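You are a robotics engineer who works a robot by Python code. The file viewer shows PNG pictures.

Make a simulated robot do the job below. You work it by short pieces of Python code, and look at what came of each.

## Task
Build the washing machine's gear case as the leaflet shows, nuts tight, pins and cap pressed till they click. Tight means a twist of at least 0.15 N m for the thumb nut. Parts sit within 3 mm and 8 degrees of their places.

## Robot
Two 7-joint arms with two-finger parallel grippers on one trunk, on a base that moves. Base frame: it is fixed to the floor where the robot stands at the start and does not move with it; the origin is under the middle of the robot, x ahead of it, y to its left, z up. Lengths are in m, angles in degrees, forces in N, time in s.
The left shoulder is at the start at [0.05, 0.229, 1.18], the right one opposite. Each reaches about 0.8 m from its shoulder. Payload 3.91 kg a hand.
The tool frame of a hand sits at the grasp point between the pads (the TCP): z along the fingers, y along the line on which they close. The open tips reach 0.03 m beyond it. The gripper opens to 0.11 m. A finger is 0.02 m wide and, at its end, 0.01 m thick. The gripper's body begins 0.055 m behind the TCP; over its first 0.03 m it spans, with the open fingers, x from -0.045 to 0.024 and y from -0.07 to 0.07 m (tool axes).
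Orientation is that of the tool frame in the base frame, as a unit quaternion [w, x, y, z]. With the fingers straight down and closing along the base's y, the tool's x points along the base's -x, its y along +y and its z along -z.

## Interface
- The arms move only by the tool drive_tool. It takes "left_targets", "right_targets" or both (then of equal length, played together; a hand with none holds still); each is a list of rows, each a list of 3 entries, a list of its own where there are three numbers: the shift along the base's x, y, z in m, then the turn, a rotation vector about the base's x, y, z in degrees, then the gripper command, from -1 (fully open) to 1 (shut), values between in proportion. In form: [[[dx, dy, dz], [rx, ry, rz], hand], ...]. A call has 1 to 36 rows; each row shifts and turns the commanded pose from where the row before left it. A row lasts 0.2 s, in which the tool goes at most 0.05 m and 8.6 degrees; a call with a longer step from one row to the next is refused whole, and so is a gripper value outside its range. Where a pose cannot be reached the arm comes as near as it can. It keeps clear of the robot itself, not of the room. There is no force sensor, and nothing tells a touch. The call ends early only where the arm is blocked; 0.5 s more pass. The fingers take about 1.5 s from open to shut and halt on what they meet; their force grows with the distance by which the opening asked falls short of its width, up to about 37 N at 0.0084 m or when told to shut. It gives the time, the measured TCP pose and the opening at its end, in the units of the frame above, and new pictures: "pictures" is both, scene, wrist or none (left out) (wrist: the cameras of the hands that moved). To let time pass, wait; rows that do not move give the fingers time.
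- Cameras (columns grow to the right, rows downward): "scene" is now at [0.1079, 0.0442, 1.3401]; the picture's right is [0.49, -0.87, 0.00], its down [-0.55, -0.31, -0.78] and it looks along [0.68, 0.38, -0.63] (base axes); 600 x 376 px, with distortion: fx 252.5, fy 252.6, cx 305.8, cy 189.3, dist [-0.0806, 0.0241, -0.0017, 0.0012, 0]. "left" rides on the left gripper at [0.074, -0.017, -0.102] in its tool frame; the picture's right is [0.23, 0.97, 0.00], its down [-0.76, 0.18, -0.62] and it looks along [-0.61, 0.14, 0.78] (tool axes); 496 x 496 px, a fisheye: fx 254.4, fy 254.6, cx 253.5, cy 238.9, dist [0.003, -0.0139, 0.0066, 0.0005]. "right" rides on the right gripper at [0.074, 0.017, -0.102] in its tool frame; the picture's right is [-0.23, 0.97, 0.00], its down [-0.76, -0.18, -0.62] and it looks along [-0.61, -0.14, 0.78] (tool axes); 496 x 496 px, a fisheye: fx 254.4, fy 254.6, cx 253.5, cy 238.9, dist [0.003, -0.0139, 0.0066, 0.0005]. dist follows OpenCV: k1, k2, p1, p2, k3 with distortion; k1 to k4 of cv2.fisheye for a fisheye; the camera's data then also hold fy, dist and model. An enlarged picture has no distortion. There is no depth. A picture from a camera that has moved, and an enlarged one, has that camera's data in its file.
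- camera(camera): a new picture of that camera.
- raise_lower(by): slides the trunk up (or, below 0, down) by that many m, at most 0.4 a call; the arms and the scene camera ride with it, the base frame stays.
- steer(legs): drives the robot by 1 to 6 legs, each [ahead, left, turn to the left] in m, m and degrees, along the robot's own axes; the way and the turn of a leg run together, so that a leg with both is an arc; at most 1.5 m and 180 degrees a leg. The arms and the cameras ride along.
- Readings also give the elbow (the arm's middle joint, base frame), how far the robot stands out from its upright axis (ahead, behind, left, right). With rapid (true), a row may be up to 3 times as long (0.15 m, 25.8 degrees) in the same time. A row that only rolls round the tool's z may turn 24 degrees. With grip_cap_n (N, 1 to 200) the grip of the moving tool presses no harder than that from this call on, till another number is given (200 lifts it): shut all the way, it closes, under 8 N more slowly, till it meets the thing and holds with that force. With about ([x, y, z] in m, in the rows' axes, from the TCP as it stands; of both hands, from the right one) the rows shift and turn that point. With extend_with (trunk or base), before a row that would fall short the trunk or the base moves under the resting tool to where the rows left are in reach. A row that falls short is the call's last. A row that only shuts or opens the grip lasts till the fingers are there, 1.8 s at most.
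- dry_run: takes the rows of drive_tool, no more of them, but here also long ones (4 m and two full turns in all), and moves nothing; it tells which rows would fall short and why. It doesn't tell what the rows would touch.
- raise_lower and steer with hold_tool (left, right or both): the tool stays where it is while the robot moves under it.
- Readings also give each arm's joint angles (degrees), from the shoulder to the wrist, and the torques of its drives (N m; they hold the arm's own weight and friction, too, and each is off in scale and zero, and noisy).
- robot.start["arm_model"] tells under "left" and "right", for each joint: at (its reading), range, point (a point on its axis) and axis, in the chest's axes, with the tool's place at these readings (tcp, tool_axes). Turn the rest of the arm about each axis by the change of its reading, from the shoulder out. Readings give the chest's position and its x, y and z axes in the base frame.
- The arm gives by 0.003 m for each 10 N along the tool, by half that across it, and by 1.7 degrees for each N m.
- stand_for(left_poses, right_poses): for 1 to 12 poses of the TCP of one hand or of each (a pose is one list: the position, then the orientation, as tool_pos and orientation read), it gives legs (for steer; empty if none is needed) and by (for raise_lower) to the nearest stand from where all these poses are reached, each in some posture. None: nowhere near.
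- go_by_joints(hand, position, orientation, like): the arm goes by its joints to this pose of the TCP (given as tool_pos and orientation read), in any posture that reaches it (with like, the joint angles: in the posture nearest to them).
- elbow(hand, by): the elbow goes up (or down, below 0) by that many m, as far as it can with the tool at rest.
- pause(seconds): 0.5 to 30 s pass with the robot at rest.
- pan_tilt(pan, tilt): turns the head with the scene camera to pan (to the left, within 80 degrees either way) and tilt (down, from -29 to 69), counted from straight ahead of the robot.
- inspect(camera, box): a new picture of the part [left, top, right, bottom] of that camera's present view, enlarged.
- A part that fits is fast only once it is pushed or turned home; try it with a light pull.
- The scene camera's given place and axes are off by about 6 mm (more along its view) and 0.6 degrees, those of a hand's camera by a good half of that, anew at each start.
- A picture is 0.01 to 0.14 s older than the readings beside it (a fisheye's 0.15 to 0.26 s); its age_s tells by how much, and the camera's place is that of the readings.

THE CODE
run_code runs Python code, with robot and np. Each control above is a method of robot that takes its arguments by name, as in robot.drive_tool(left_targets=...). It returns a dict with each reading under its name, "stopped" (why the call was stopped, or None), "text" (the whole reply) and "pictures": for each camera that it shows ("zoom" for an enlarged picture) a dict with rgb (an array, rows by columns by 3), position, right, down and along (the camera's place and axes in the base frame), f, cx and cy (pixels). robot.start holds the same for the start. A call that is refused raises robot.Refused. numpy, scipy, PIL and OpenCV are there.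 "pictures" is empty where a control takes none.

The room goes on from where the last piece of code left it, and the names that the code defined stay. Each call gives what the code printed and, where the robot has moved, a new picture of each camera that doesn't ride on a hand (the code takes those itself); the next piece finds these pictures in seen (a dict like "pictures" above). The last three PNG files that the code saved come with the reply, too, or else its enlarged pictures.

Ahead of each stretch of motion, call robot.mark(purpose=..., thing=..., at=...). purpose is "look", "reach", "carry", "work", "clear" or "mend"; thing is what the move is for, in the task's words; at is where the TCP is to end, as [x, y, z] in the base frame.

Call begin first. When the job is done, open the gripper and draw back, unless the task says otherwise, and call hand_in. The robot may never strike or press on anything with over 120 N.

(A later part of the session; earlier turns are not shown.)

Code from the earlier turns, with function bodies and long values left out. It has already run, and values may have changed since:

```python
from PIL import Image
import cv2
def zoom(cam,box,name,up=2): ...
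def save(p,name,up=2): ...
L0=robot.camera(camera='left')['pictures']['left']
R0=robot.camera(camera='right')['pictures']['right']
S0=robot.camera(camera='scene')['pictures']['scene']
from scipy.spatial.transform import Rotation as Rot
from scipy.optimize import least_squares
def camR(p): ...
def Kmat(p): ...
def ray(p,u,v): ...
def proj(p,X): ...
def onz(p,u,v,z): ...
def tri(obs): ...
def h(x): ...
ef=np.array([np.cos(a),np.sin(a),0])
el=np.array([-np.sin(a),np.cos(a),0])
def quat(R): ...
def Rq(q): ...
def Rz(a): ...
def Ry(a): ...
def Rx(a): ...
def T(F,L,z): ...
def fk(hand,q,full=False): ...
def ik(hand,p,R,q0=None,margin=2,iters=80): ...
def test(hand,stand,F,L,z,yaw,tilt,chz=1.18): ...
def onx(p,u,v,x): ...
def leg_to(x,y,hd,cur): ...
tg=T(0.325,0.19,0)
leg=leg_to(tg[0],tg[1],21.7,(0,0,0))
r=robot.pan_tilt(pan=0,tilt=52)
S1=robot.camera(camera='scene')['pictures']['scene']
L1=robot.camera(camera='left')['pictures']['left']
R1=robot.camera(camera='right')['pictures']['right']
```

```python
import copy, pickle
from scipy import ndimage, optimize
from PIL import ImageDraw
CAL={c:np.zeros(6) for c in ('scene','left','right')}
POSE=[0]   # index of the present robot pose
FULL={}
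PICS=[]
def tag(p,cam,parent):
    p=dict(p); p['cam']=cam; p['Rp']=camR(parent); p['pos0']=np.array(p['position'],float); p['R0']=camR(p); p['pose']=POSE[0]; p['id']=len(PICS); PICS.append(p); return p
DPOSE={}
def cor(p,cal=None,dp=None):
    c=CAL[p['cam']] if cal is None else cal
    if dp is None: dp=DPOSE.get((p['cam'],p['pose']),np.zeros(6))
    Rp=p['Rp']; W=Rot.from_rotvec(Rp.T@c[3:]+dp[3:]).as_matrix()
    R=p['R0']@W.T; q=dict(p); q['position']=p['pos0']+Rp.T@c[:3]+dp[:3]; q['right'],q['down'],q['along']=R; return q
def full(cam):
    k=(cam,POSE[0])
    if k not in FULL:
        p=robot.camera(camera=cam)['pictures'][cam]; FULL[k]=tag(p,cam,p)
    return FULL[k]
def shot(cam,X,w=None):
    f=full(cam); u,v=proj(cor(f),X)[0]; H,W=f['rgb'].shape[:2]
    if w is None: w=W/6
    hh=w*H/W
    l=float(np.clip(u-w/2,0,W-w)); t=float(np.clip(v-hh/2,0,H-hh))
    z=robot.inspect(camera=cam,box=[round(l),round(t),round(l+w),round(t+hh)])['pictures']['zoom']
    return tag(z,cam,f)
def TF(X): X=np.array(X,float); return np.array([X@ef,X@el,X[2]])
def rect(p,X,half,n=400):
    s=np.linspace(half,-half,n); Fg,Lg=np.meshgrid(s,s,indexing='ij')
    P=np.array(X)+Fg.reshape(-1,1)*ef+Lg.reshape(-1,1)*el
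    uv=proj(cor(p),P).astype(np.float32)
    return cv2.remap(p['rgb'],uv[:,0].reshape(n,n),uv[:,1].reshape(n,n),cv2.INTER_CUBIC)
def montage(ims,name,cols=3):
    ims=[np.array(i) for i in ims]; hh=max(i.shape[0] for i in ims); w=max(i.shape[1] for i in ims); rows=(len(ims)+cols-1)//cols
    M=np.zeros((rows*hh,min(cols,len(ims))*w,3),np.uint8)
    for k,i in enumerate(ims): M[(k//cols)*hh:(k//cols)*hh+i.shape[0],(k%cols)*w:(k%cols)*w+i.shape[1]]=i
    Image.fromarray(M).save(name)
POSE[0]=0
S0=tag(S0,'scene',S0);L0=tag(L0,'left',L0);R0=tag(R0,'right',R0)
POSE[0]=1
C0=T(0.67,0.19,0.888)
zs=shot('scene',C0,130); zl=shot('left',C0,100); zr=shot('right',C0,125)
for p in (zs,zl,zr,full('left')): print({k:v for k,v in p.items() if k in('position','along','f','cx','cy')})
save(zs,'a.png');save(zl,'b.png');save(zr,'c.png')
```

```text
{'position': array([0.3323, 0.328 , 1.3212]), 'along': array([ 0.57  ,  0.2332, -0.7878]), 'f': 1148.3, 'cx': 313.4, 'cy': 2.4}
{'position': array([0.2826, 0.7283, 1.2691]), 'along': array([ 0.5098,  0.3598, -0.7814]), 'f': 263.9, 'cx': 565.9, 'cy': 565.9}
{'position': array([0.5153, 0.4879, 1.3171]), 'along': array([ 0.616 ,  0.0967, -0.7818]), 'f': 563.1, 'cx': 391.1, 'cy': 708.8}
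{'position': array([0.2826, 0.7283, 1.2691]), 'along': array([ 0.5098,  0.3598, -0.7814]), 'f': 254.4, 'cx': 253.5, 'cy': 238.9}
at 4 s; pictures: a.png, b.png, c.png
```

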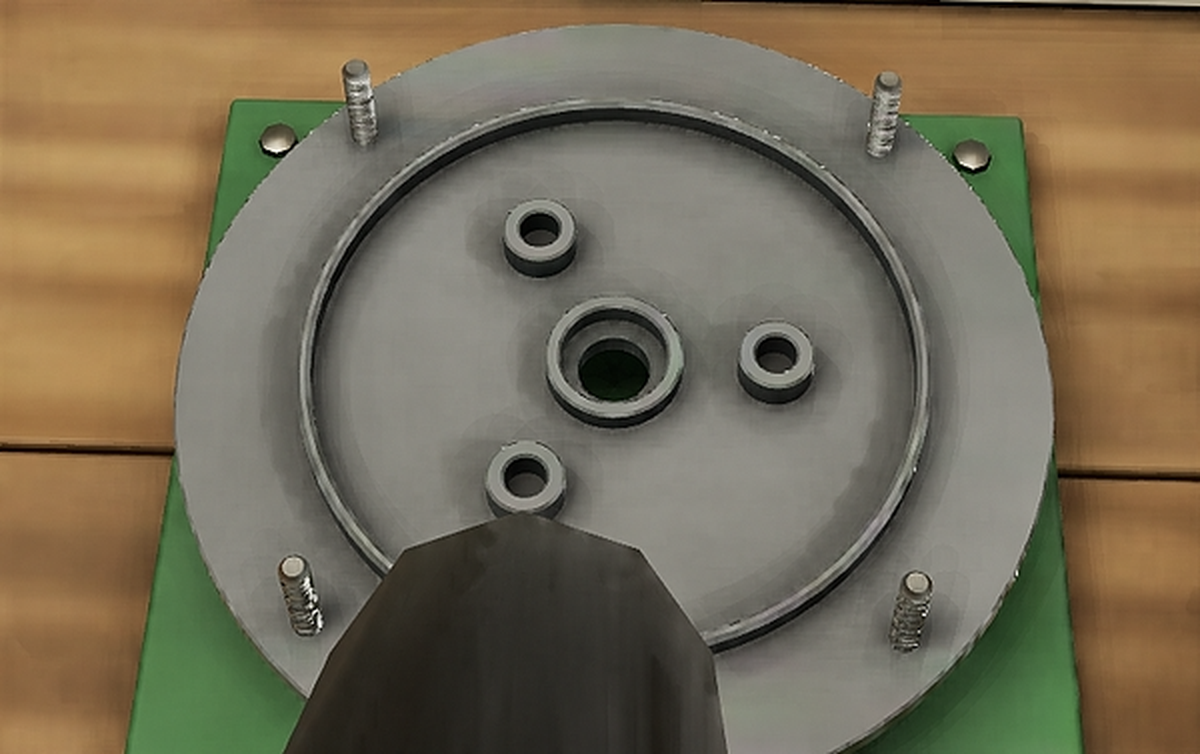

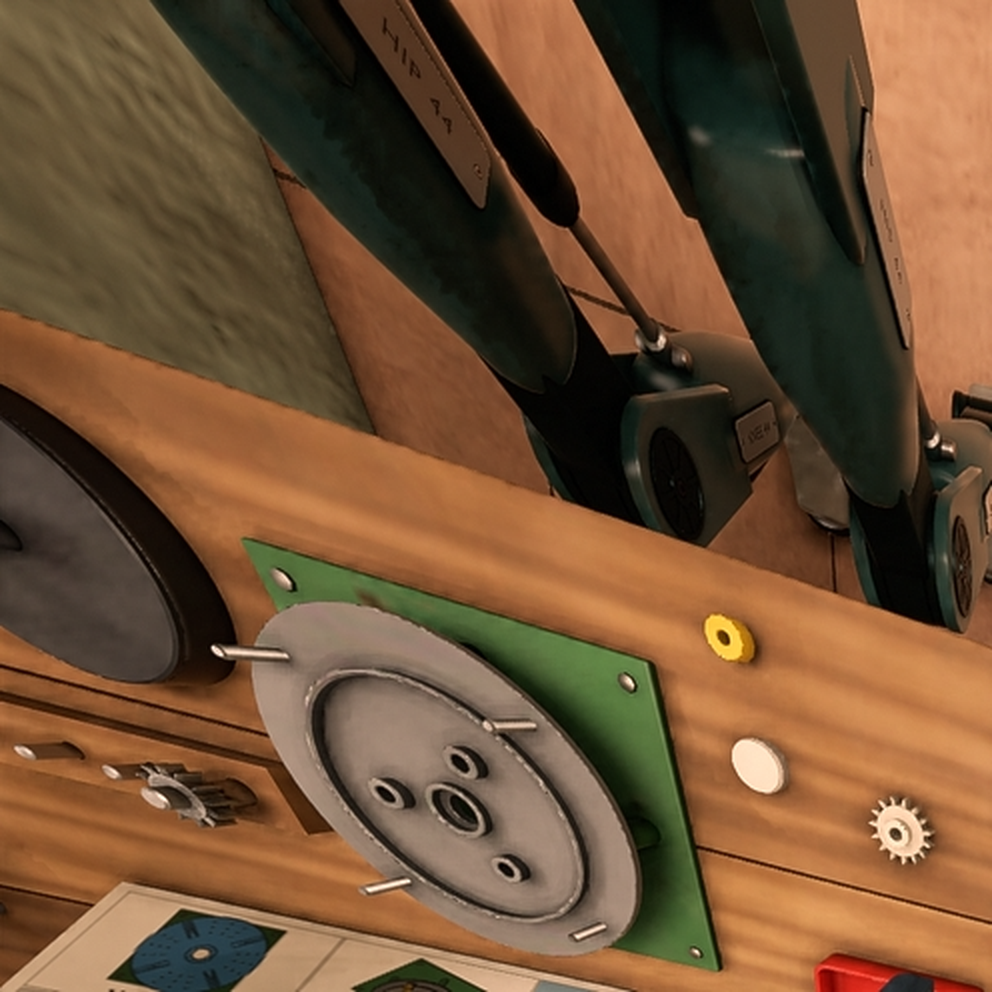

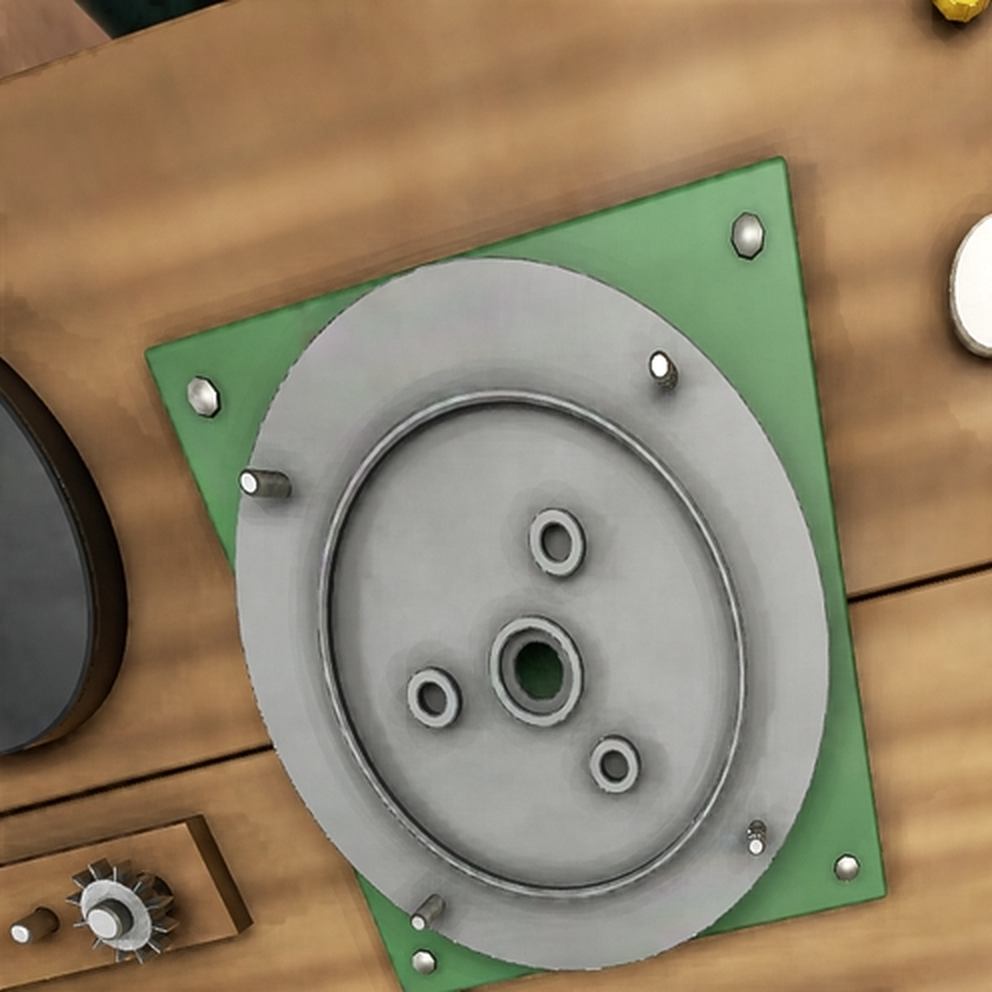

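```python
OBS=[]  # (pic, name, u, v, sigma_px)
def add(p,d,sig=1.0,up=2):
    for n,(u,v) in d.items(): OBS.append((p,n,(u+.5)/up-.5,(v+.5)/up-.5,sig))
add(zs,dict(bF=(540,230),bR=(776,354),bN=(526,475),cen=(614,358),sBL=(355,68),sBR=(888,79),sFL=(292,566),sFR=(917,581),cBL=(278,140),cBR=(972,155)))
add(zl,dict(bN=(461,761),bR=(387,793),bF=(508,868),cen=(456,810),sFR=(218,651),sFL=(489,725),sBR=(365,891),sBL=(575,936),cFR=(282,579),cFL=(627,682),cBL=(696,952),nutA=(724,638),cap=(757,766),gearL=(896,834),sun=(155,798),pin1=(113,772),pin2=(27,751)),0.8)
add(zr,dict(bN=(556,542),bR=(432,697),bF=(614,764),cen=(535,670),sFL=(658,364),sFR=(248,482),sBR=(419,920),sBL=(756,846),cFL=(748,235),cFR=(203,396),cBR=(424,962),cBL=(846,867),sun=(100,921),pin1=(20,933)),0.8)
add(L0,dict(cFL=(529,405),cFR=(361,426),cen=(454,511),nutA=(598,368),cap=(603,420),nutB=(793,490),nutC=(914,432),bN=(466,490),bR=(421,515),bF=(476,531),seal=(895,539),w2=(150,457),w3=(124,462)),0.8)
add(R0,dict(cFL=(887,218),cFR=(765,281),cen=(871,332),nutA=(926,171),cap=(936,220),w1=(559,388),w2=(519,410),w3=(480,433),bN=(880,303),bR=(849,347),bF=(888,349),gearR=(455,522),cover=(533,585)),0.8)
add(S0,dict(cFL=(459,428),cFR=(582,442),cen=(535,368),nutA=(403,435),cap=(421,407),w1=(768,462),w2=(807,466),w3=(848,470),nutB=(324,344),nutC=(208,359),gearR=(910,422),cover=(871,349),bushA=(488,295),bushB=(500,252),gearL=(370,391),bF=(528,355),bR=(559,370),bN=(517,379)),0.8)
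add(full('left'),dict(nutB=(449,366),nutC=(657,346),seal=(629,516),puls=(482,526),gearL=(311,228),nutA=(223,132),cap=(223,201)),0.7)
add(full('right'),dict(nutA=(567,14),cap=(584,79),gearL=(691,88),nutB=(832,194),nutC=(951,144),seal=(964,310),puls=(873,355),bushA=(640,397),bushB=(674,521),cover=(88,430),gearR=(47,345),w1=(114,215),w2=(88,233),w3=(64,249),shaft=(169,191)),0.7)
add(full('scene'),dict(nutB=(134,208),nutC=(44,231.5),seal=(77,164),puls=(138,151),gearL=(179,253),cap=(222,264),bushA=(244,148),bushB=(243.5,106),cover=(523,181.5),gearR=(556,237),w1=(478,283),w2=(504,284),w3=(529,285),shaft=(421,260),sun=(391.5,213),pin1=(411,218.5),pin2=(430.5,219),pin3=(450,219.5)),0.7,up=1)
LM={}
def BA(verbose=True,obs=None):
    obs=OBS if obs is None else obs
    cnt={}
    for o in obs: cnt.setdefault(o[1],set()).add((o[0]['cam'],o[0]['pose']))
    names=[n for n in cnt if len(cnt[n])>=2]; obs=[o for o in obs if o[1] in names]
    X0=[LM[n] if n in LM else tri([(cor(o[0]),o[2],o[3]) for o in obs if o[1]==n])[0] for n in names]
    keys=sorted({(o[0]['cam'],o[0]['pose']) for o in obs}); cams=['scene','left','right']
    x0=np.r_[np.concatenate([CAL[c] for c in cams]),np.concatenate([DPOSE.get(k,np.zeros(6)) for k in keys]),np.concatenate(X0)]
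    sc=np.r_[[.004,.004,.007],[.008]*3,[.002,.002,.0035],[.005]*3,[.002,.002,.0035],[.005]*3]; sp=np.tile([.0006]*3+[.0012]*3,len(keys))
    byp={}
    for i,o in enumerate(obs): byp.setdefault(o[0]['id'],[]).append(i)
    ni=np.array([names.index(o[1]) for o in obs]); uv=np.array([o[2:4] for o in obs]); sg=np.array([o[4] for o in obs]); nk=len(keys)*6
    def res(x):
        X=x[18+nk:].reshape(-1,3); out=np.zeros((len(obs),2))
        for pid,idx in byp.items():
            p=PICS[pid]; ci=cams.index(p['cam']); ki=keys.index((p['cam'],p['pose']))
            out[idx]=(proj(cor(p,x[ci*6:ci*6+6],x[18+ki*6:24+ki*6]),X[ni[idx]])-uv[idx])/sg[idx,None]
        return np.r_[out.ravel(),x[:18]/sc,x[18:18+nk]/sp]
    from scipy.sparse import lil_matrix
    Sp=lil_matrix((2*len(obs)+18+nk,len(x0)),dtype=int)
    for i,o in enumerate(obs):
        ci=cams.index(o[0]['cam']); ki=keys.index((o[0]['cam'],o[0]['pose']))
        Sp[2*i:2*i+2,ci*6:ci*6+6]=1; Sp[2*i:2*i+2,18+ki*6:24+ki*6]=1; Sp[2*i:2*i+2,18+nk+3*ni[i]:21+nk+3*ni[i]]=1
    for j in range(18+nk): Sp[2*len(obs)+j,j]=1
    from scipy.optimize._numdiff import approx_derivative, group_columns
    Sp=Sp.tocsr(); gr=group_columns(Sp); x=x0
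    for it in range(6):
        r=res(x); J=approx_derivative(res,x,method='2-point',abs_step=1e-6,sparsity=(Sp,gr)).toarray()
        w=np.ones(len(r)); e=np.repeat(np.linalg.norm(r[:2*len(obs)].reshape(-1,2),axis=1),2); w[:2*len(obs)]=1/np.sqrt(1+(e/2.5)**2) if it>0 else 1
        Jw=J*w[:,None]; H=Jw.T@Jw; x=x-np.linalg.solve(H,Jw.T@(r*w))
    sd=np.sqrt(np.diag(np.linalg.inv(H))); r=res(x)
    for i,c in enumerate(cams):
        CAL[c]=x[i*6:i*6+6].copy()
        if verbose: print(c,(CAL[c][:3]*1000).round(1),np.degrees(CAL[c][3:]).round(2),'sd',(sd[i*6:i*6+3]*1000).round(1),np.degrees(sd[i*6+3:i*6+6]).round(2))
    for i,k in enumerate(keys): DPOSE[k]=x[18+i*6:24+i*6].copy()
    for i,n in enumerate(names): LM[n]=x[18+nk+3*i:21+nk+3*i].copy()
    e=np.linalg.norm(r[:2*len(obs)].reshape(-1,2),axis=1)
    if verbose: print('rms',np.sqrt((e**2).mean()).round(2),[(obs[i][0]['cam'],obs[i][0]['pose'],obs[i][1],e[i].round(1)) for i in np.argsort(-e)[:8]])
    return {n:sd[18+nk+3*i:21+nk+3*i] for i,n in enumerate(names)}
sd=BA()
for n in LM: print(n,TF(LM[n]),(sd[n]*1000).round(1))
```

```text
scene [ 5.9 -1.8  5.8] [0.04 0.23 0.14] sd [1.7 2.1 2.3] [0.2  0.15 0.14]
left [ 0.5  1.7 -2.2] [-0.06  0.09  0.09] sd [1.4 1.5 2.2] [0.18 0.15 0.13]
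right [ 0.7 -2.5 -1. ] [ 0.01 -0.03  0.01] sd [1.5 1.6 2.3] [0.2  0.14 0.12]
rms 0.71 [('right', 0, 'cover', np.float64(2.6)), ('right', 0, 'gearR', np.float64(2.6)), ('scene', 1, 'cover', np.float64(1.9)), ('scene', 1, 'sun', np.float64(1.8)), ('scene', 1, 'gearR', np.float64(1.7)), ('right', 0, 'w3', np.float64(1.5)), ('scene', 0, 'cFL', np.float64(1.4)), ('left', 1, 'sBL', np.float64(1.3))]
bF [0.7051 0.1961 0.8936] [2.2 1.7 2.4]
bR [0.6745 0.1456 0.894 ] [2.2 1.8 2.4]
bN [0.6463 0.1973 0.8942] [2.1 1.7 2.4]
cen [0.675  0.1795 0.8916] [2.1 1.7 2.4]
sBL [0.7355 0.237  0.9116] [2.2 1.7 2.5]
sBR [0.7325 0.1201 0.9124] [2.3 1.8 2.5]
sFL [0.618  0.2394 0.9131] [2.  1.6 2.3]
sFR [0.6158 0.1222 0.9128] [2.1 1.7 2.4]
cBL [0.7637 0.2647 0.8432] [2.3 1.8 2.8]
cBR [0.7612 0.0906 0.8415] [2.6 2.  3.1]
cFR [0.5872 0.0953 0.8447] [2.2 1.9 2.5]
cFL [0.5907 0.2685 0.8444] [2.  1.6 2.5]
nutA [0.5548 0.3367 0.8546] [2.  1.6 2.6]
cap [0.6173 0.3393 0.848 ] [2.1 1.7 2.6]
gearL [0.635  0.4295 0.8542] [2.1 1.7 2.9]
sun [0.7119 0.0008 0.8893] [2.5 2.3 2.9]
pin1 [ 0.7116 -0.0451  0.8677] [2.7 2.4 3. ]
pin2 [ 0.71   -0.0864  0.8676] [3.1 2.9 3.1]
nutB [0.7405 0.5695 0.8546] [2.3 2.2 3.3]
nutC [0.6749 0.7478 0.8545] [2.1 2.9 3.7]
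seal [0.8849 0.804  0.8462] [2.9 4.5 4.5]
w2 [ 0.5759 -0.1982  0.8488] [2.8 2.4 3.1]
w3 [ 0.5737 -0.2483  0.8491] [2.9 2.6 3.2]
w1 [ 0.578  -0.1486  0.8489] [2.7 2.3 3.2]
gearR [ 0.6663 -0.353   0.8571] [3.6 3.1 3.6]
cover [ 0.7906 -0.3208  0.8912] [4.  3.  3.7]
bushA [0.9411 0.3446 0.8513] [4.3 3.5 5.7]
bushB [1.1344 0.3784 0.8525] [8.5 6.4 8.2]
puls [0.9293 0.6397 0.8551] [3.1 3.3 4.1]
shaft [ 0.5984 -0.017   0.9185] [2.6 2.5 3.9]
at 4 s; pictures: none, as the robot has not moved
```

```python
def shot(cam,X,half=0.03):
    f=full(cam); H,W=f['rgb'].shape[:2]; X=np.array(X,float); q=cor(f)
    d=X-q['position']; d/=np.linalg.norm(d); a=np.cross(d,q['down']); a/=np.linalg.norm(a); b=np.cross(d,a)
    uv=proj(q,[X+half*(np.cos(t)*a+np.sin(t)*b) for t in np.linspace(0,2*np.pi,12)])
    l,t=np.floor(uv.min(0)); r,bt=np.ceil(uv.max(0))
    box=[int(max(0,l)),int(max(0,t)),int(min(W,r)),int(min(H,bt))]
    z=robot.inspect(camera=cam,box=box)['pictures']['zoom']
    return tag(z,cam,f)
def grid(im,half,label='',step=0.005,circles=()):
    n=im.shape[0]; I=Image.fromarray(im); D=ImageDraw.Draw(I); c=(n-1)/2; s=c/half
    for k in range(-int(half/step),int(half/step)+1):
        x=c+k*step*s; ln=10 if k%2==0 else 5
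        D.line([x,0,x,ln],fill=(0,255,255)); D.line([0,x,ln,x],fill=(0,255,255))
    D.line([c-4,c,c+4,c],fill=(255,0,255)); D.line([c,c-4,c,c+4],fill=(255,0,255))
    for (dF,dL,r,col) in circles:
        for t in np.linspace(0,2*np.pi,40,endpoint=False):
            x=c-(dL+r*np.sin(t))*s; y=c-(dF+r*np.cos(t))*s; D.ellipse([x-.8,y-.8,x+.8,y+.8],fill=col)
    D.text((14,12),label,fill=(255,255,0)); return np.array(I)
ims=[]
for n,hf in [('cen',.02),('bR',.02),('sFL',.02),('bushA',.02),('nutB',.02),('gearL',.03)]:
    for cam in ('scene','right'):
        p=shot(cam,LM[n],hf*1.3); ims.append(grid(rect(p,LM[n],hf),hf,n+' '+cam+' f%d'%p['f']))
montage(ims[:6],'a.png');montage(ims[6:],'b.png')
```

```text
at 4 s; pictures: a.png, b.png
```

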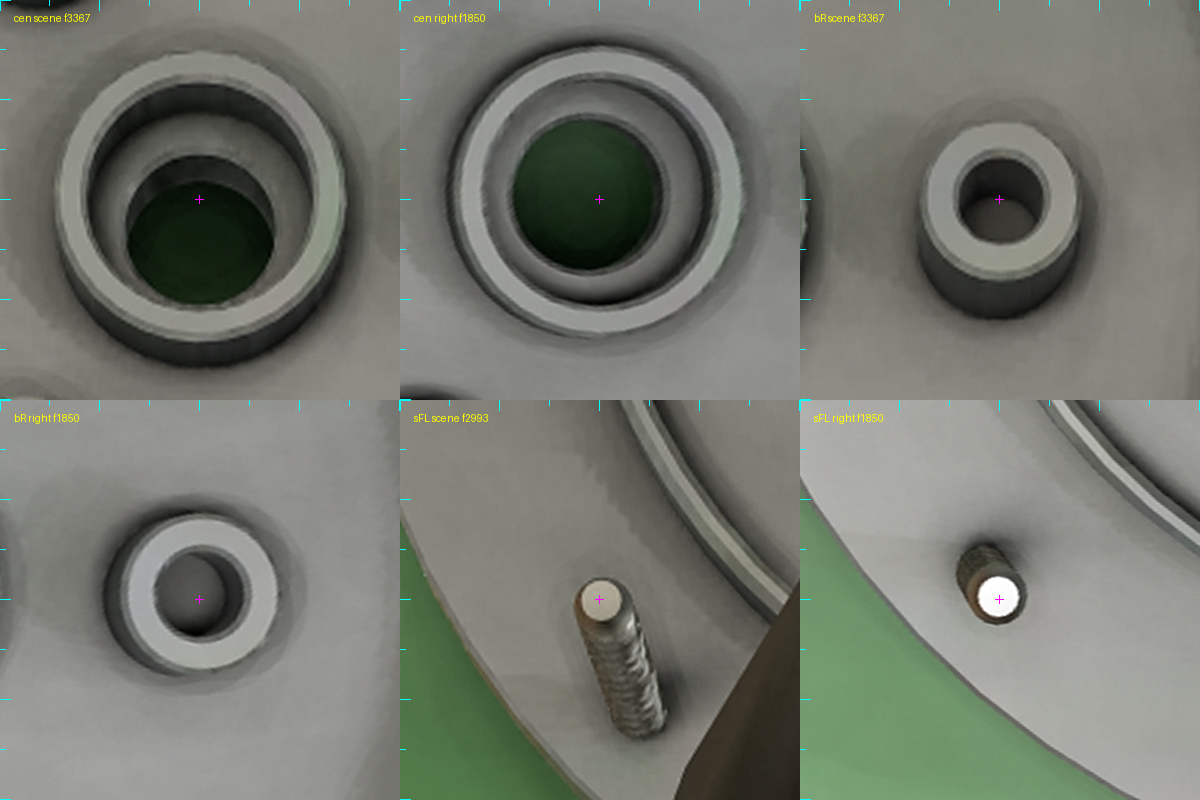

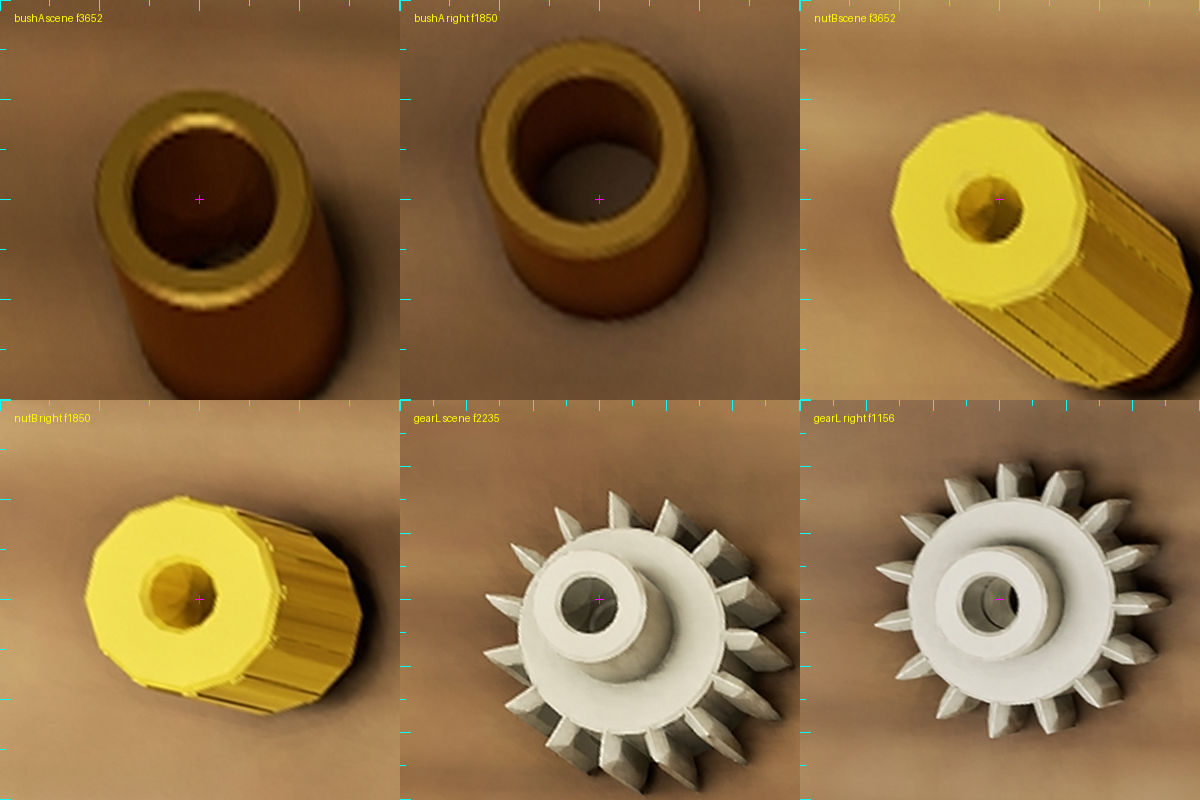

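```python
def fitc(p,X,rs,pols=None,search=0.003,arc=None,win=0.0005,label='',view=None):
    """fit concentric circles on the plane z=X[2]; returns centre, radii, overlay"""
    X=np.array(X,float); rs=list(np.atleast_1d(rs)); pols=pols or [0]*len(rs)
    half=max(rs)+search+0.002; n=int(np.clip(2*half/0.0001,200,700)); s=(n-1)/2/half; c0=(n-1)/2
    im=rect(p,X,half,n).astype(np.float32); dist=np.linalg.norm(X-cor(p)['position']); sg=max(1.0,0.6*dist/min(p['f'],1500)*s)
    g=cv2.GaussianBlur(im,(0,0),sg); gx=cv2.Sobel(g,-1,1,0)/8; gy=cv2.Sobel(g,-1,0,1)/8
    th=np.linspace(0,2*np.pi,90,endpoint=False)
    if arc is not None: th=th[((np.degrees(th)-arc[0])%360)<=((arc[1]-arc[0])%360)]
    ux=-np.sin(th); uy=-np.cos(th)   # angle from F towards L
    def samp(x,y,pol,ux,uy):
        x=np.asarray(x,np.float32);y=np.asarray(y,np.float32)
        a=cv2.remap(gx,x,y,cv2.INTER_LINEAR)*ux[...,None]+cv2.remap(gy,x,y,cv2.INTER_LINEAR)*uy[...,None]
        return np.linalg.norm(a,axis=-1) if pol==0 else pol*a.sum(-1)/1.73
    st=np.arange(-search,search+1e-9,0.0002)*s; DX,DY=[a.reshape(-1,1) for a in np.meshgrid(st,st)]
    tot=0; bestr=[]
    for r,pol in zip(rs,pols):
        sc=[]; cand=(r+np.linspace(-.0004,.0004,5))*s
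        for rr in cand:
            v=samp(c0+DX+rr*ux,c0+DY+rr*uy,pol,ux[None],uy[None]); sc.append((np.sign(v)*np.sqrt(np.abs(v))).mean(1))
        sc=np.array(sc); tot=tot+sc.max(0); bestr.append(cand[sc.argmax(0)])
    k=int(np.argmax(tot)); x=np.r_[c0+DX[k,0],c0+DY[k,0],[b[k] for b in bestr]]
    for it in range(2):
        pts=[]
        for j,pol in enumerate(pols):
            dr=np.linspace(-win,win,21)*s; rr=x[2+j]+dr[None]
            v=samp(x[0]+rr*ux[:,None],x[1]+rr*uy[:,None],pol,ux[:,None],uy[:,None]); m=v.argmax(1); a=v.max(1)
            ok=(m>0)&(m<20)&(a>0.25*np.median(np.abs(a)))
            for i in np.where(ok)[0]:
                d=0.5*(v[i,m[i]-1]-v[i,m[i]+1])/min(-1e-6,v[i,m[i]-1]-2*v[i,m[i]]+v[i,m[i]+1]); r_=rr[0,m[i]]+d*(dr[1]-dr[0])
                pts.append((x[0]+r_*ux[i],x[1]+r_*uy[i],j))
        pts=np.array(pts); J=pts[:,2].astype(int)
        f=lambda y:np.hypot(pts[:,0]-y[0],pts[:,1]-y[1])-y[2+J]
        x=least_squares(f,x,loss='cauchy',f_scale=0.00015*s).x
    e=f(x)/s; dF=-(x[1]-c0)/s; dL=-(x[0]-c0)/s; Xc=X+dF*ef+dL*el; rr=x[2:]/s
    hv=view or half
    ov=grid(rect(p,Xc,hv,300),hv,'%s %s r=%s q=%.2f'%(label,p['cam'],(rr*1000).round(1),(np.abs(e)<.00025).sum()/len(th)/len(rs)),circles=[(0,0,r,(0,255,0)) for r in rr])
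    return Xc,rr,ov
def addX(p,n,X,sig=0.0002):
    q=cor(p); u,v=proj(q,X)[0]; d=np.linalg.norm(X-q['position']); s=np.linalg.norm(proj(q,X+sig*q['right'])[0]-[u,v])
    for o in list(OBS):
        if o[1]==n and o[0]['cam']==p['cam'] and o[0]['pose']==p['pose']: OBS[:]=[k for k in OBS if k is not o]
    OBS.append((p,n,u,v,s))
SPEC={'b':([.0045,.0075],[1,-1]),'cen':([.012,.0140],[1,-1]),'s':([.002],[-1]),'bush':([.0076,.0107],[1,0]),'nut':([.0035],[1]),'gear':([.0045,.0083],[1,0]),'cap':([.0125],[-1]),'w':([.0045,.011],[0,0]),'sun':([.0047],[-1]),'pin':([.003],[-1]),'shaft':([.003],[-1])}
def spec(n):
    for k in ('bush','cen','nut','gear','cap','sun','pin','shaft','b','s','w'):
        if n.startswith(k): return SPEC[k]
ims=[];cand=[]
for n in ['cen','bR','bF','bN','sFL','sFR','sBL','sBR','bushA','nutB','nutC','gearL']:
    for cam in ('scene','right','left'):
        if cam=='left' and n=='bushA': continue
        try:
            rs,po=spec(n); p=shot(cam,LM[n],0.02); X,rr,ov=fitc(p,LM[n],rs,po,search=0.006 if n=='bushA' else 0.003,label=str(len(cand))+' '+n); ims.append(ov); cand.append((p,n,X))
        except Exception as e: print(n,cam,e)
montage(ims[:12],'a.png',4);montage(ims[12:24],'b.png',4);montage(ims[24:],'c.png',4)
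```

```text
at 4 s; pictures: a.png, b.png, c.png
```

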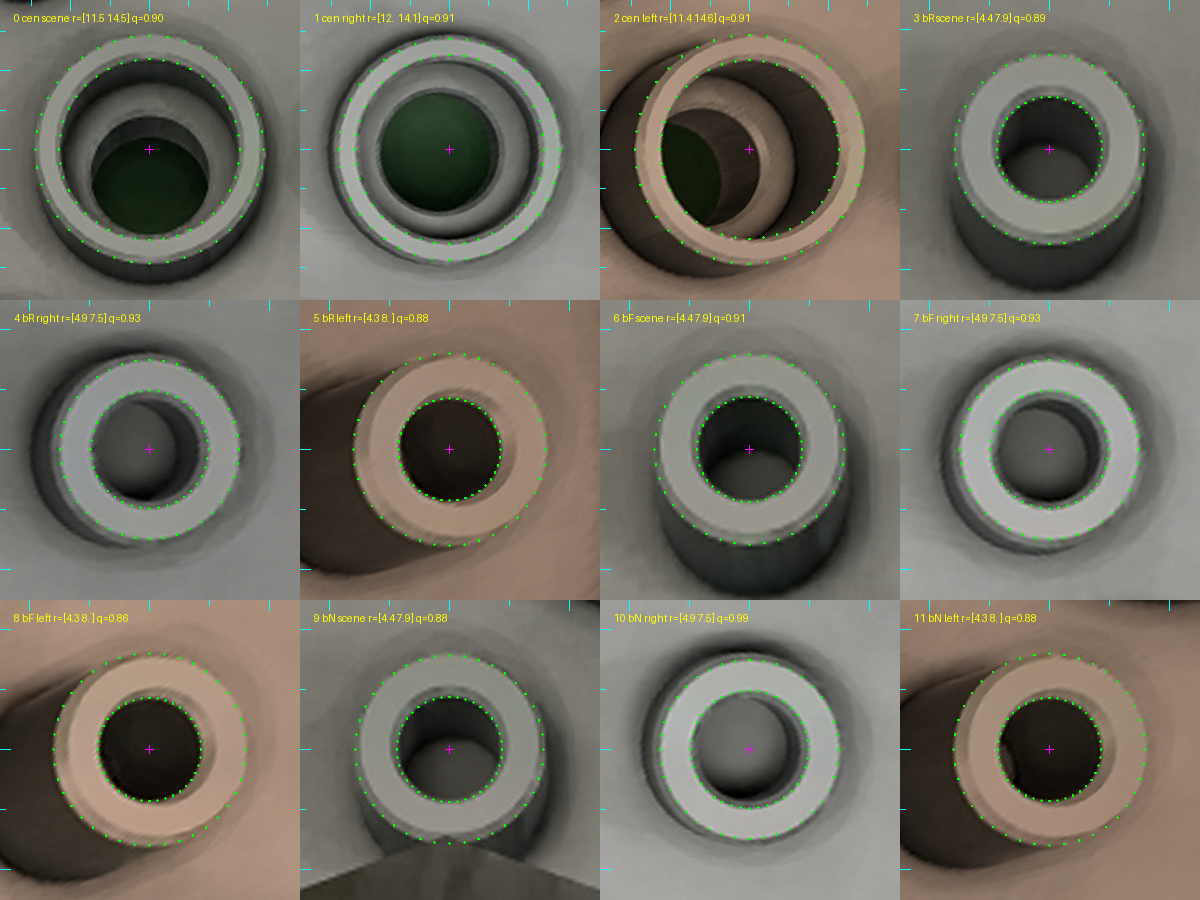

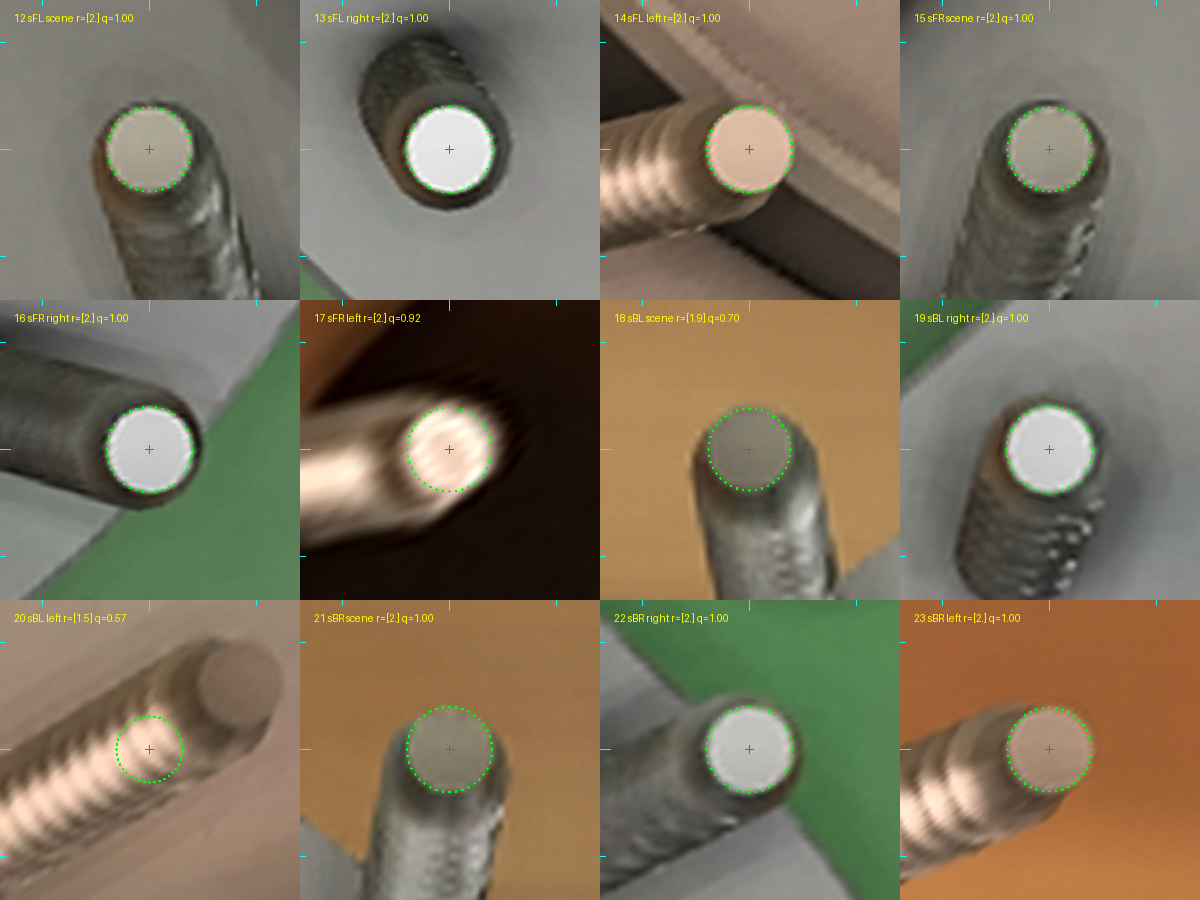

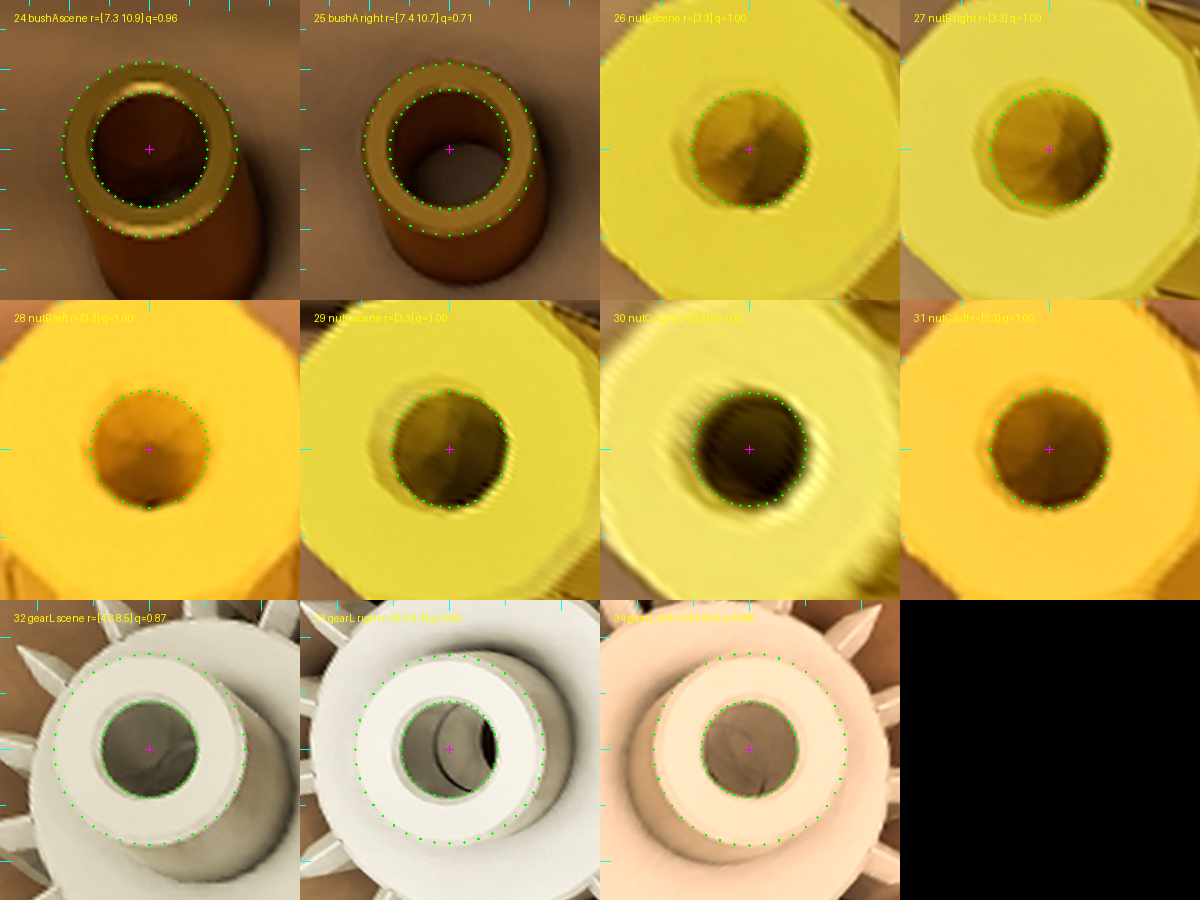

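```python
for i,(p,n,X) in enumerate(cand):
    if i!=20: addX(p,n,X,0.00015 if n[0]=='s' else 0.00025)
sd=BA()
LM['pin3']=T(0.709,-0.13,0.8677)
ims=[];cand=[]
for n,cams in [('sun','srl'),('pin1','sr'),('pin2','sr'),('pin3','sr'),('w1','sr'),('w2','sr'),('w3','sr'),('gearR','sr'),('shaft','sr'),('nutA','rl'),('cap','srl'),('bushB','sr')]:
    for c in cams:
        cam={'s':'scene','r':'right','l':'left'}[c]
        try:
            rs,po=spec(n); p=shot(cam,LM[n],0.022); X,rr,ov=fitc(p,LM[n],rs,po,search=0.007 if n in('bushB','pin3','gearR') else 0.004,label=str(len(cand))+' '+n); ims.append(ov); cand.append((p,n,X))
        except Exception as e: print(n,cam,e)
montage(ims[:12],'a.png',4);montage(ims[12:],'b.png',4)
```

```text
scene [ 5.1 -1.7  5.7] [0.1  0.22 0.24] sd [1.6 1.8 2.2] [0.17 0.14 0.13]
left [ 1.   1.5 -2.9] [-0.06  0.16  0.08] sd [1.3 1.4 2.1] [0.16 0.14 0.12]
right [ 0.5 -2.2 -0.8] [0.12 0.04 0.12] sd [1.5 1.5 2.2] [0.18 0.13 0.11]
rms 0.79 [('right', 0, 'gearR', np.float64(2.6)), ('right', 0, 'cover', np.float64(2.5)), ('scene', 1, 'cover', np.float64(2.5)), ('left', 1, 'sBL', np.float64(2.5)), ('scene', 1, 'gearR', np.float64(2.1)), ('scene', 1, 'seal', np.float64(2.0)), ('scene', 1, 'sun', np.float64(1.5)), ('right', 0, 'w3', np.float64(1.5))]
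sun left -1 is not a number from 0 to 496
at 4 s; pictures: a.png, b.png
```

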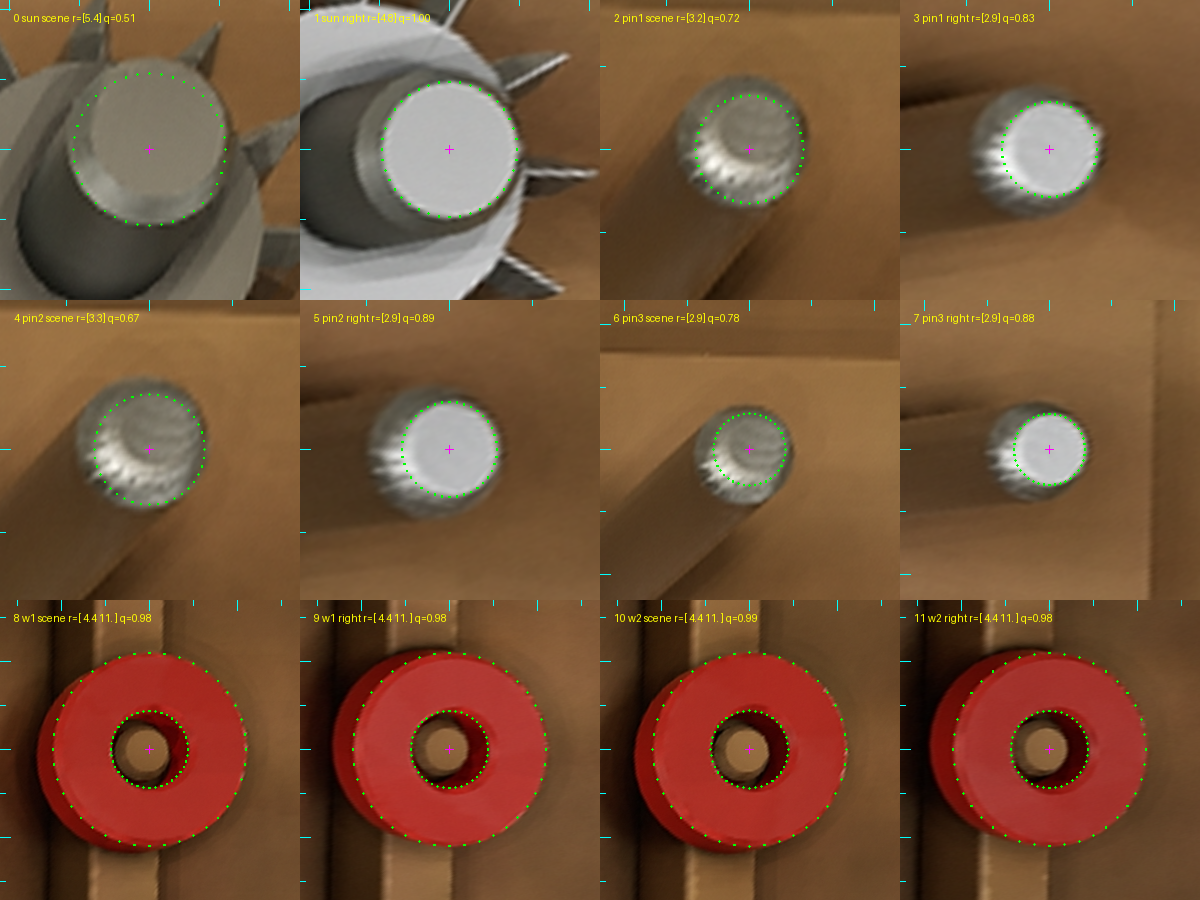

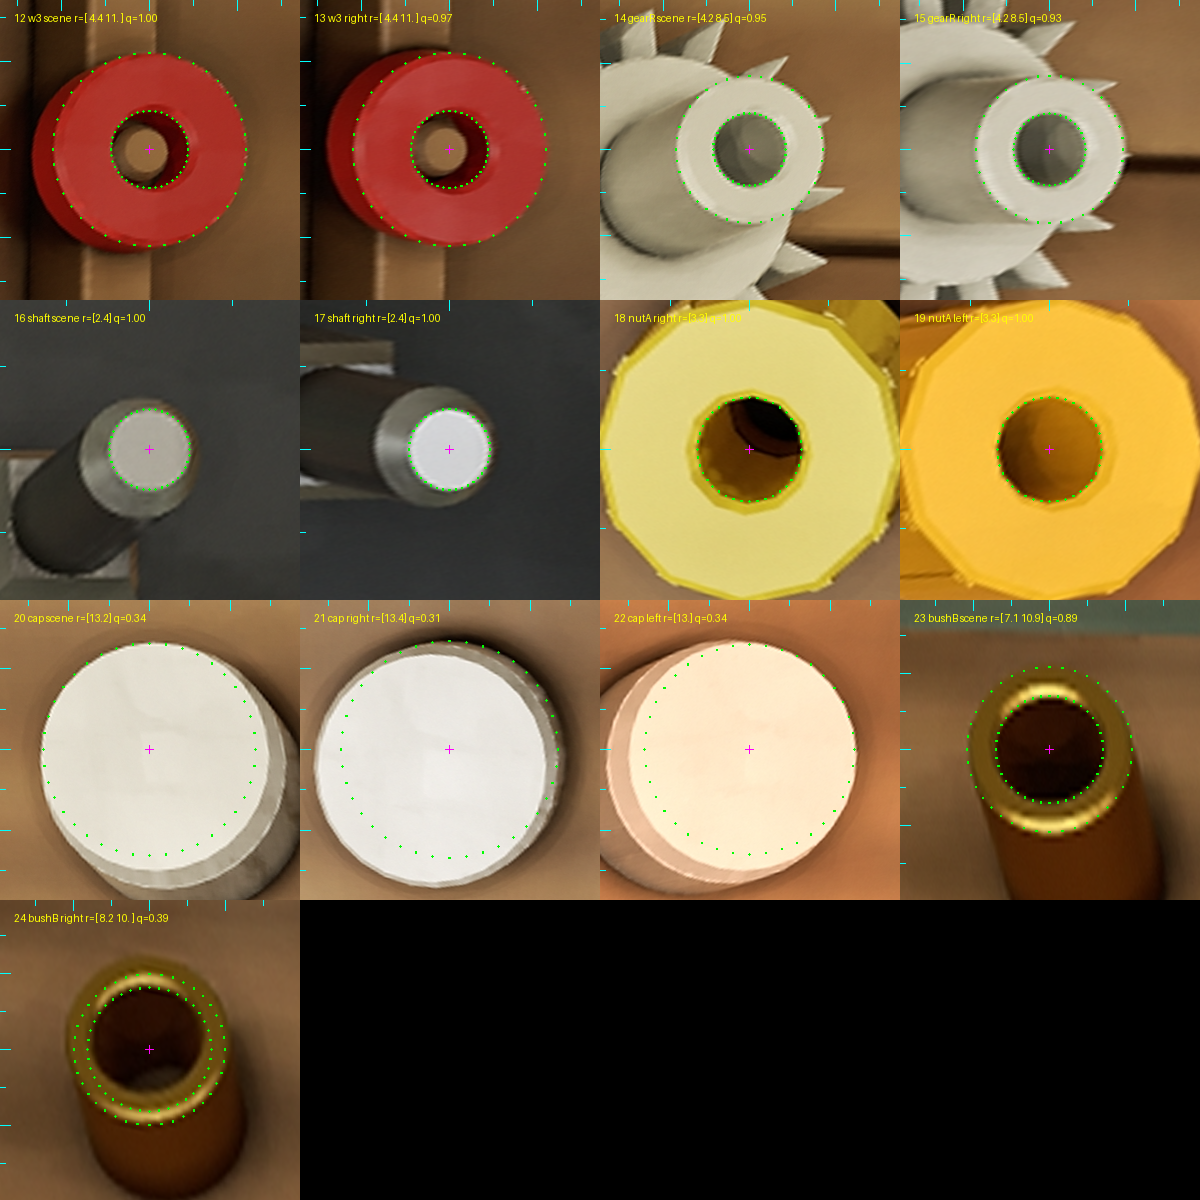

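```python
for i,(p,n,X) in enumerate(cand):
    if i in (1,3,5,7,8,9,10,11,12,13,14,15,16,17,18,19,23): addX(p,n,X,0.00025)
def off(X,dx,dy,half,n=300): s=half/((n-1)/2); return X-dy*s*ef-dx*s*el
addX(cand[0][0],'sun',off(cand[0][2],9,-24,.0107),.0003)
addX(cand[2][0],'pin1',off(cand[2][2],5,-22,.009),.0004)
addX(cand[4][0],'pin2',off(cand[4][2],5,-22,.009),.0004)
addX(cand[6][0],'pin3',off(cand[6][2],8,-7,.012),.0004)
addX(cand[24][0],'bushB',off(cand[24][2],-3,-12,.0197),.0004)
for i in (20,21,22):
    p=cand[i][0]; X,rr,ov=fitc(p,LM['cap'],[.0141],[-1],search=.003); addX(p,'cap',X,.0003); print(rr)
OBS[:]=[o for o in OBS if not (o[1] in('cover','gearR') and o[0]['pose']==0) and not (o[1]=='sBL' and o[0]['cam']=='left')]
sd=BA()
for n in LM: print(n,TF(LM[n]),(sd.get(n,np.zeros(3))*1000).round(1))
def elev(p,X,hw,z0,z1,s=10000,label=''):
    """view on the vertical plane through X that faces the camera; ticks each mm of z"""
    q=cor(p); d=np.array(X)-q['position']; d[2]=0; d/=np.linalg.norm(d); a=np.array([d[1],-d[0],0])
    us=np.arange(-hw,hw,1/s); zs_=np.arange(z1,z0,-1/s); Z,U=np.meshgrid(zs_,us,indexing='ij')
    P=np.array([X[0],X[1],0])+U.reshape(-1,1)*a+Z.reshape(-1,1)*np.array([0,0,1])
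    uv=proj(q,P).astype(np.float32); im=cv2.remap(p['rgb'],uv[:,0].reshape(Z.shape),uv[:,1].reshape(Z.shape),cv2.INTER_CUBIC)
    I=Image.fromarray(im); D=ImageDraw.Draw(I)
    for k in range(int(np.ceil(z0*1000)),int(z1*1000)+1):
        y=(z1-k/1000)*s; D.line([0,y,12 if k%5==0 else 5,y],fill=(0,255,255))
        if k%5==0: D.text((14,y-5),str(k),fill=(0,255,255))
    D.line([hw*s,0,hw*s,8],fill=(255,0,255)); D.text((50,4),label,fill=(255,255,0)); return np.array(I)
def cyl(p,X,circ,half,label='',n=400):
    """rectified view at X with circles (z, r) on the vertical axis through X"""
    X=np.array(X,float); im=rect(p,X,half,n); I=Image.fromarray(im); D=ImageDraw.Draw(I); o=cor(p)['position']; c=(n-1)/2; s=c/half
    cols=[(0,255,0),(255,0,255),(0,255,255),(255,255,0),(255,128,0),(255,255,255),(80,80,255)]
    for j,cc in enumerate(circ):
        z,r=cc[:2]; X0=X if len(cc)==2 else cc[2]
        for t in np.linspace(0,2*np.pi,48,endpoint=False):
            P=np.array([X0[0]+r*np.cos(t),X0[1]+r*np.sin(t),z]); P=o+(P-o)*(X[2]-o[2])/(z-o[2])-X
            x=c-P@el*s;y=c-P@ef*s; D.ellipse([x-.7,y-.7,x+.7,y+.7],fill=cols[j%7])
    D.text((6,4),label,fill=(255,255,0)); return np.array(I)
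ims=[]
for n,cam,circ,hf in [('bushA','scene',[(0,.011),(-.012,.011)],.03),('nutB','scene',[(0,.01),(-.013,.01),(-.017,.007)],.03),('gearR','right',[(0,.0085),(-.009,.0085),(-.019,.021)],.045),('cen','left',[(0,.0145),(-.005,.0145),(-.005,.0115)],.025),('bR','left',[(0,.008),(-.0075,.008),(-.0075,.0043)],.025),('sun','scene',[(0,.006),(-.01,.006),(-.01,.0175),(-.022,.0175),(-.038,.007)],.045)]:
    p=shot(cam,LM[n],hf); ims.append(cyl(p,LM[n],[(LM[n][2]+a_,b_) for a_,b_ in circ],hf,n))
montage(ims,'a.png')
```

```text
[0.0141]
[0.0143]
[0.0141]
scene [ 4.7 -1.4  5.9] [0.18 0.14 0.25] sd [1.5 1.7 2.2] [0.16 0.13 0.13]
left [ 1.3  1.7 -3.4] [-0.06  0.16  0.06] sd [1.3 1.4 2.1] [0.16 0.14 0.12]
right [ 0.4 -2.4 -1.1] [0.22 0.11 0.18] sd [1.4 1.5 2.2] [0.17 0.13 0.11]
rms 0.63 [('scene', 1, 'seal', np.float64(2.1)), ('right', 1, 'cover', np.float64(2.0)), ('left', 1, 'pin2', np.float64(1.8)), ('scene', 0, 'cFL', np.float64(1.3)), ('scene', 0, 'bR', np.float64(1.3)), ('scene', 0, 'bushB', np.float64(1.2)), ('scene', 0, 'gearL', np.float64(1.2)), ('left', 0, 'nutC', np.float64(1.1))]
bF [0.7043 0.1979 0.8969] [2.  1.7 2.3]
bR [0.6738 0.1477 0.8968] [2.  1.7 2.3]
bN [0.6456 0.1992 0.8968] [2.  1.6 2.2]
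cen [0.6746 0.1816 0.8948] [2.  1.7 2.3]
sBL [0.7341 0.2386 0.9156] [2.  1.7 2.3]
sBR [0.7315 0.1223 0.9156] [2.1 1.8 2.3]
sFL [0.6176 0.2411 0.9158] [1.9 1.6 2.2]
sFR [0.6151 0.1247 0.9156] [2.  1.7 2.2]
cBL [0.7621 0.2664 0.8471] [2.2 1.8 2.6]
cBR [0.7588 0.0939 0.8465] [2.5 1.9 2.9]
cFR [0.5863 0.0978 0.847 ] [2.1 1.8 2.4]
cFL [0.5899 0.2702 0.8468] [1.9 1.6 2.5]
nutA [0.5538 0.3379 0.8565] [1.8 1.5 2.3]
cap [0.6164 0.3408 0.8511] [1.9 1.5 2.3]
gearL [0.6337 0.4313 0.8586] [1.9 1.5 2.3]
sun [0.711  0.0053 0.8934] [2.3 1.9 2.4]
pin1 [ 0.7101 -0.0401  0.872 ] [2.4 2.  2.5]
pin2 [ 0.7092 -0.0823  0.8718] [2.4 2.1 2.5]
nutB [0.7399 0.5718 0.8573] [2.  1.7 2.5]
nutC [0.6738 0.7477 0.8583] [1.9 1.8 2.6]
seal [0.8833 0.8048 0.8486] [2.8 4.2 4.2]
w2 [ 0.5761 -0.1974  0.8475] [2.4 2.2 2.5]
w3 [ 0.5751 -0.2476  0.8473] [2.5 2.3 2.6]
w1 [ 0.5772 -0.1473  0.8477] [2.4 2.1 2.5]
gearR [ 0.6684 -0.3566  0.8559] [2.8 2.6 2.8]
cover [ 0.7874 -0.3117  0.8975] [6.4 5.3 6.2]
bushA [0.9461 0.3478 0.8492] [2.6 2.1 2.9]
bushB [1.146  0.3824 0.8483] [4.3 3.3 4.1]
puls [0.9279 0.6405 0.8572] [2.9 3.2 3.8]
shaft [ 0.5973 -0.0117  0.924 ] [2.1 1.8 2.3]
pin3 [ 0.7083 -0.1241  0.8722] [2.5 2.2 2.6]
at 4 s; pictures: a.png
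```

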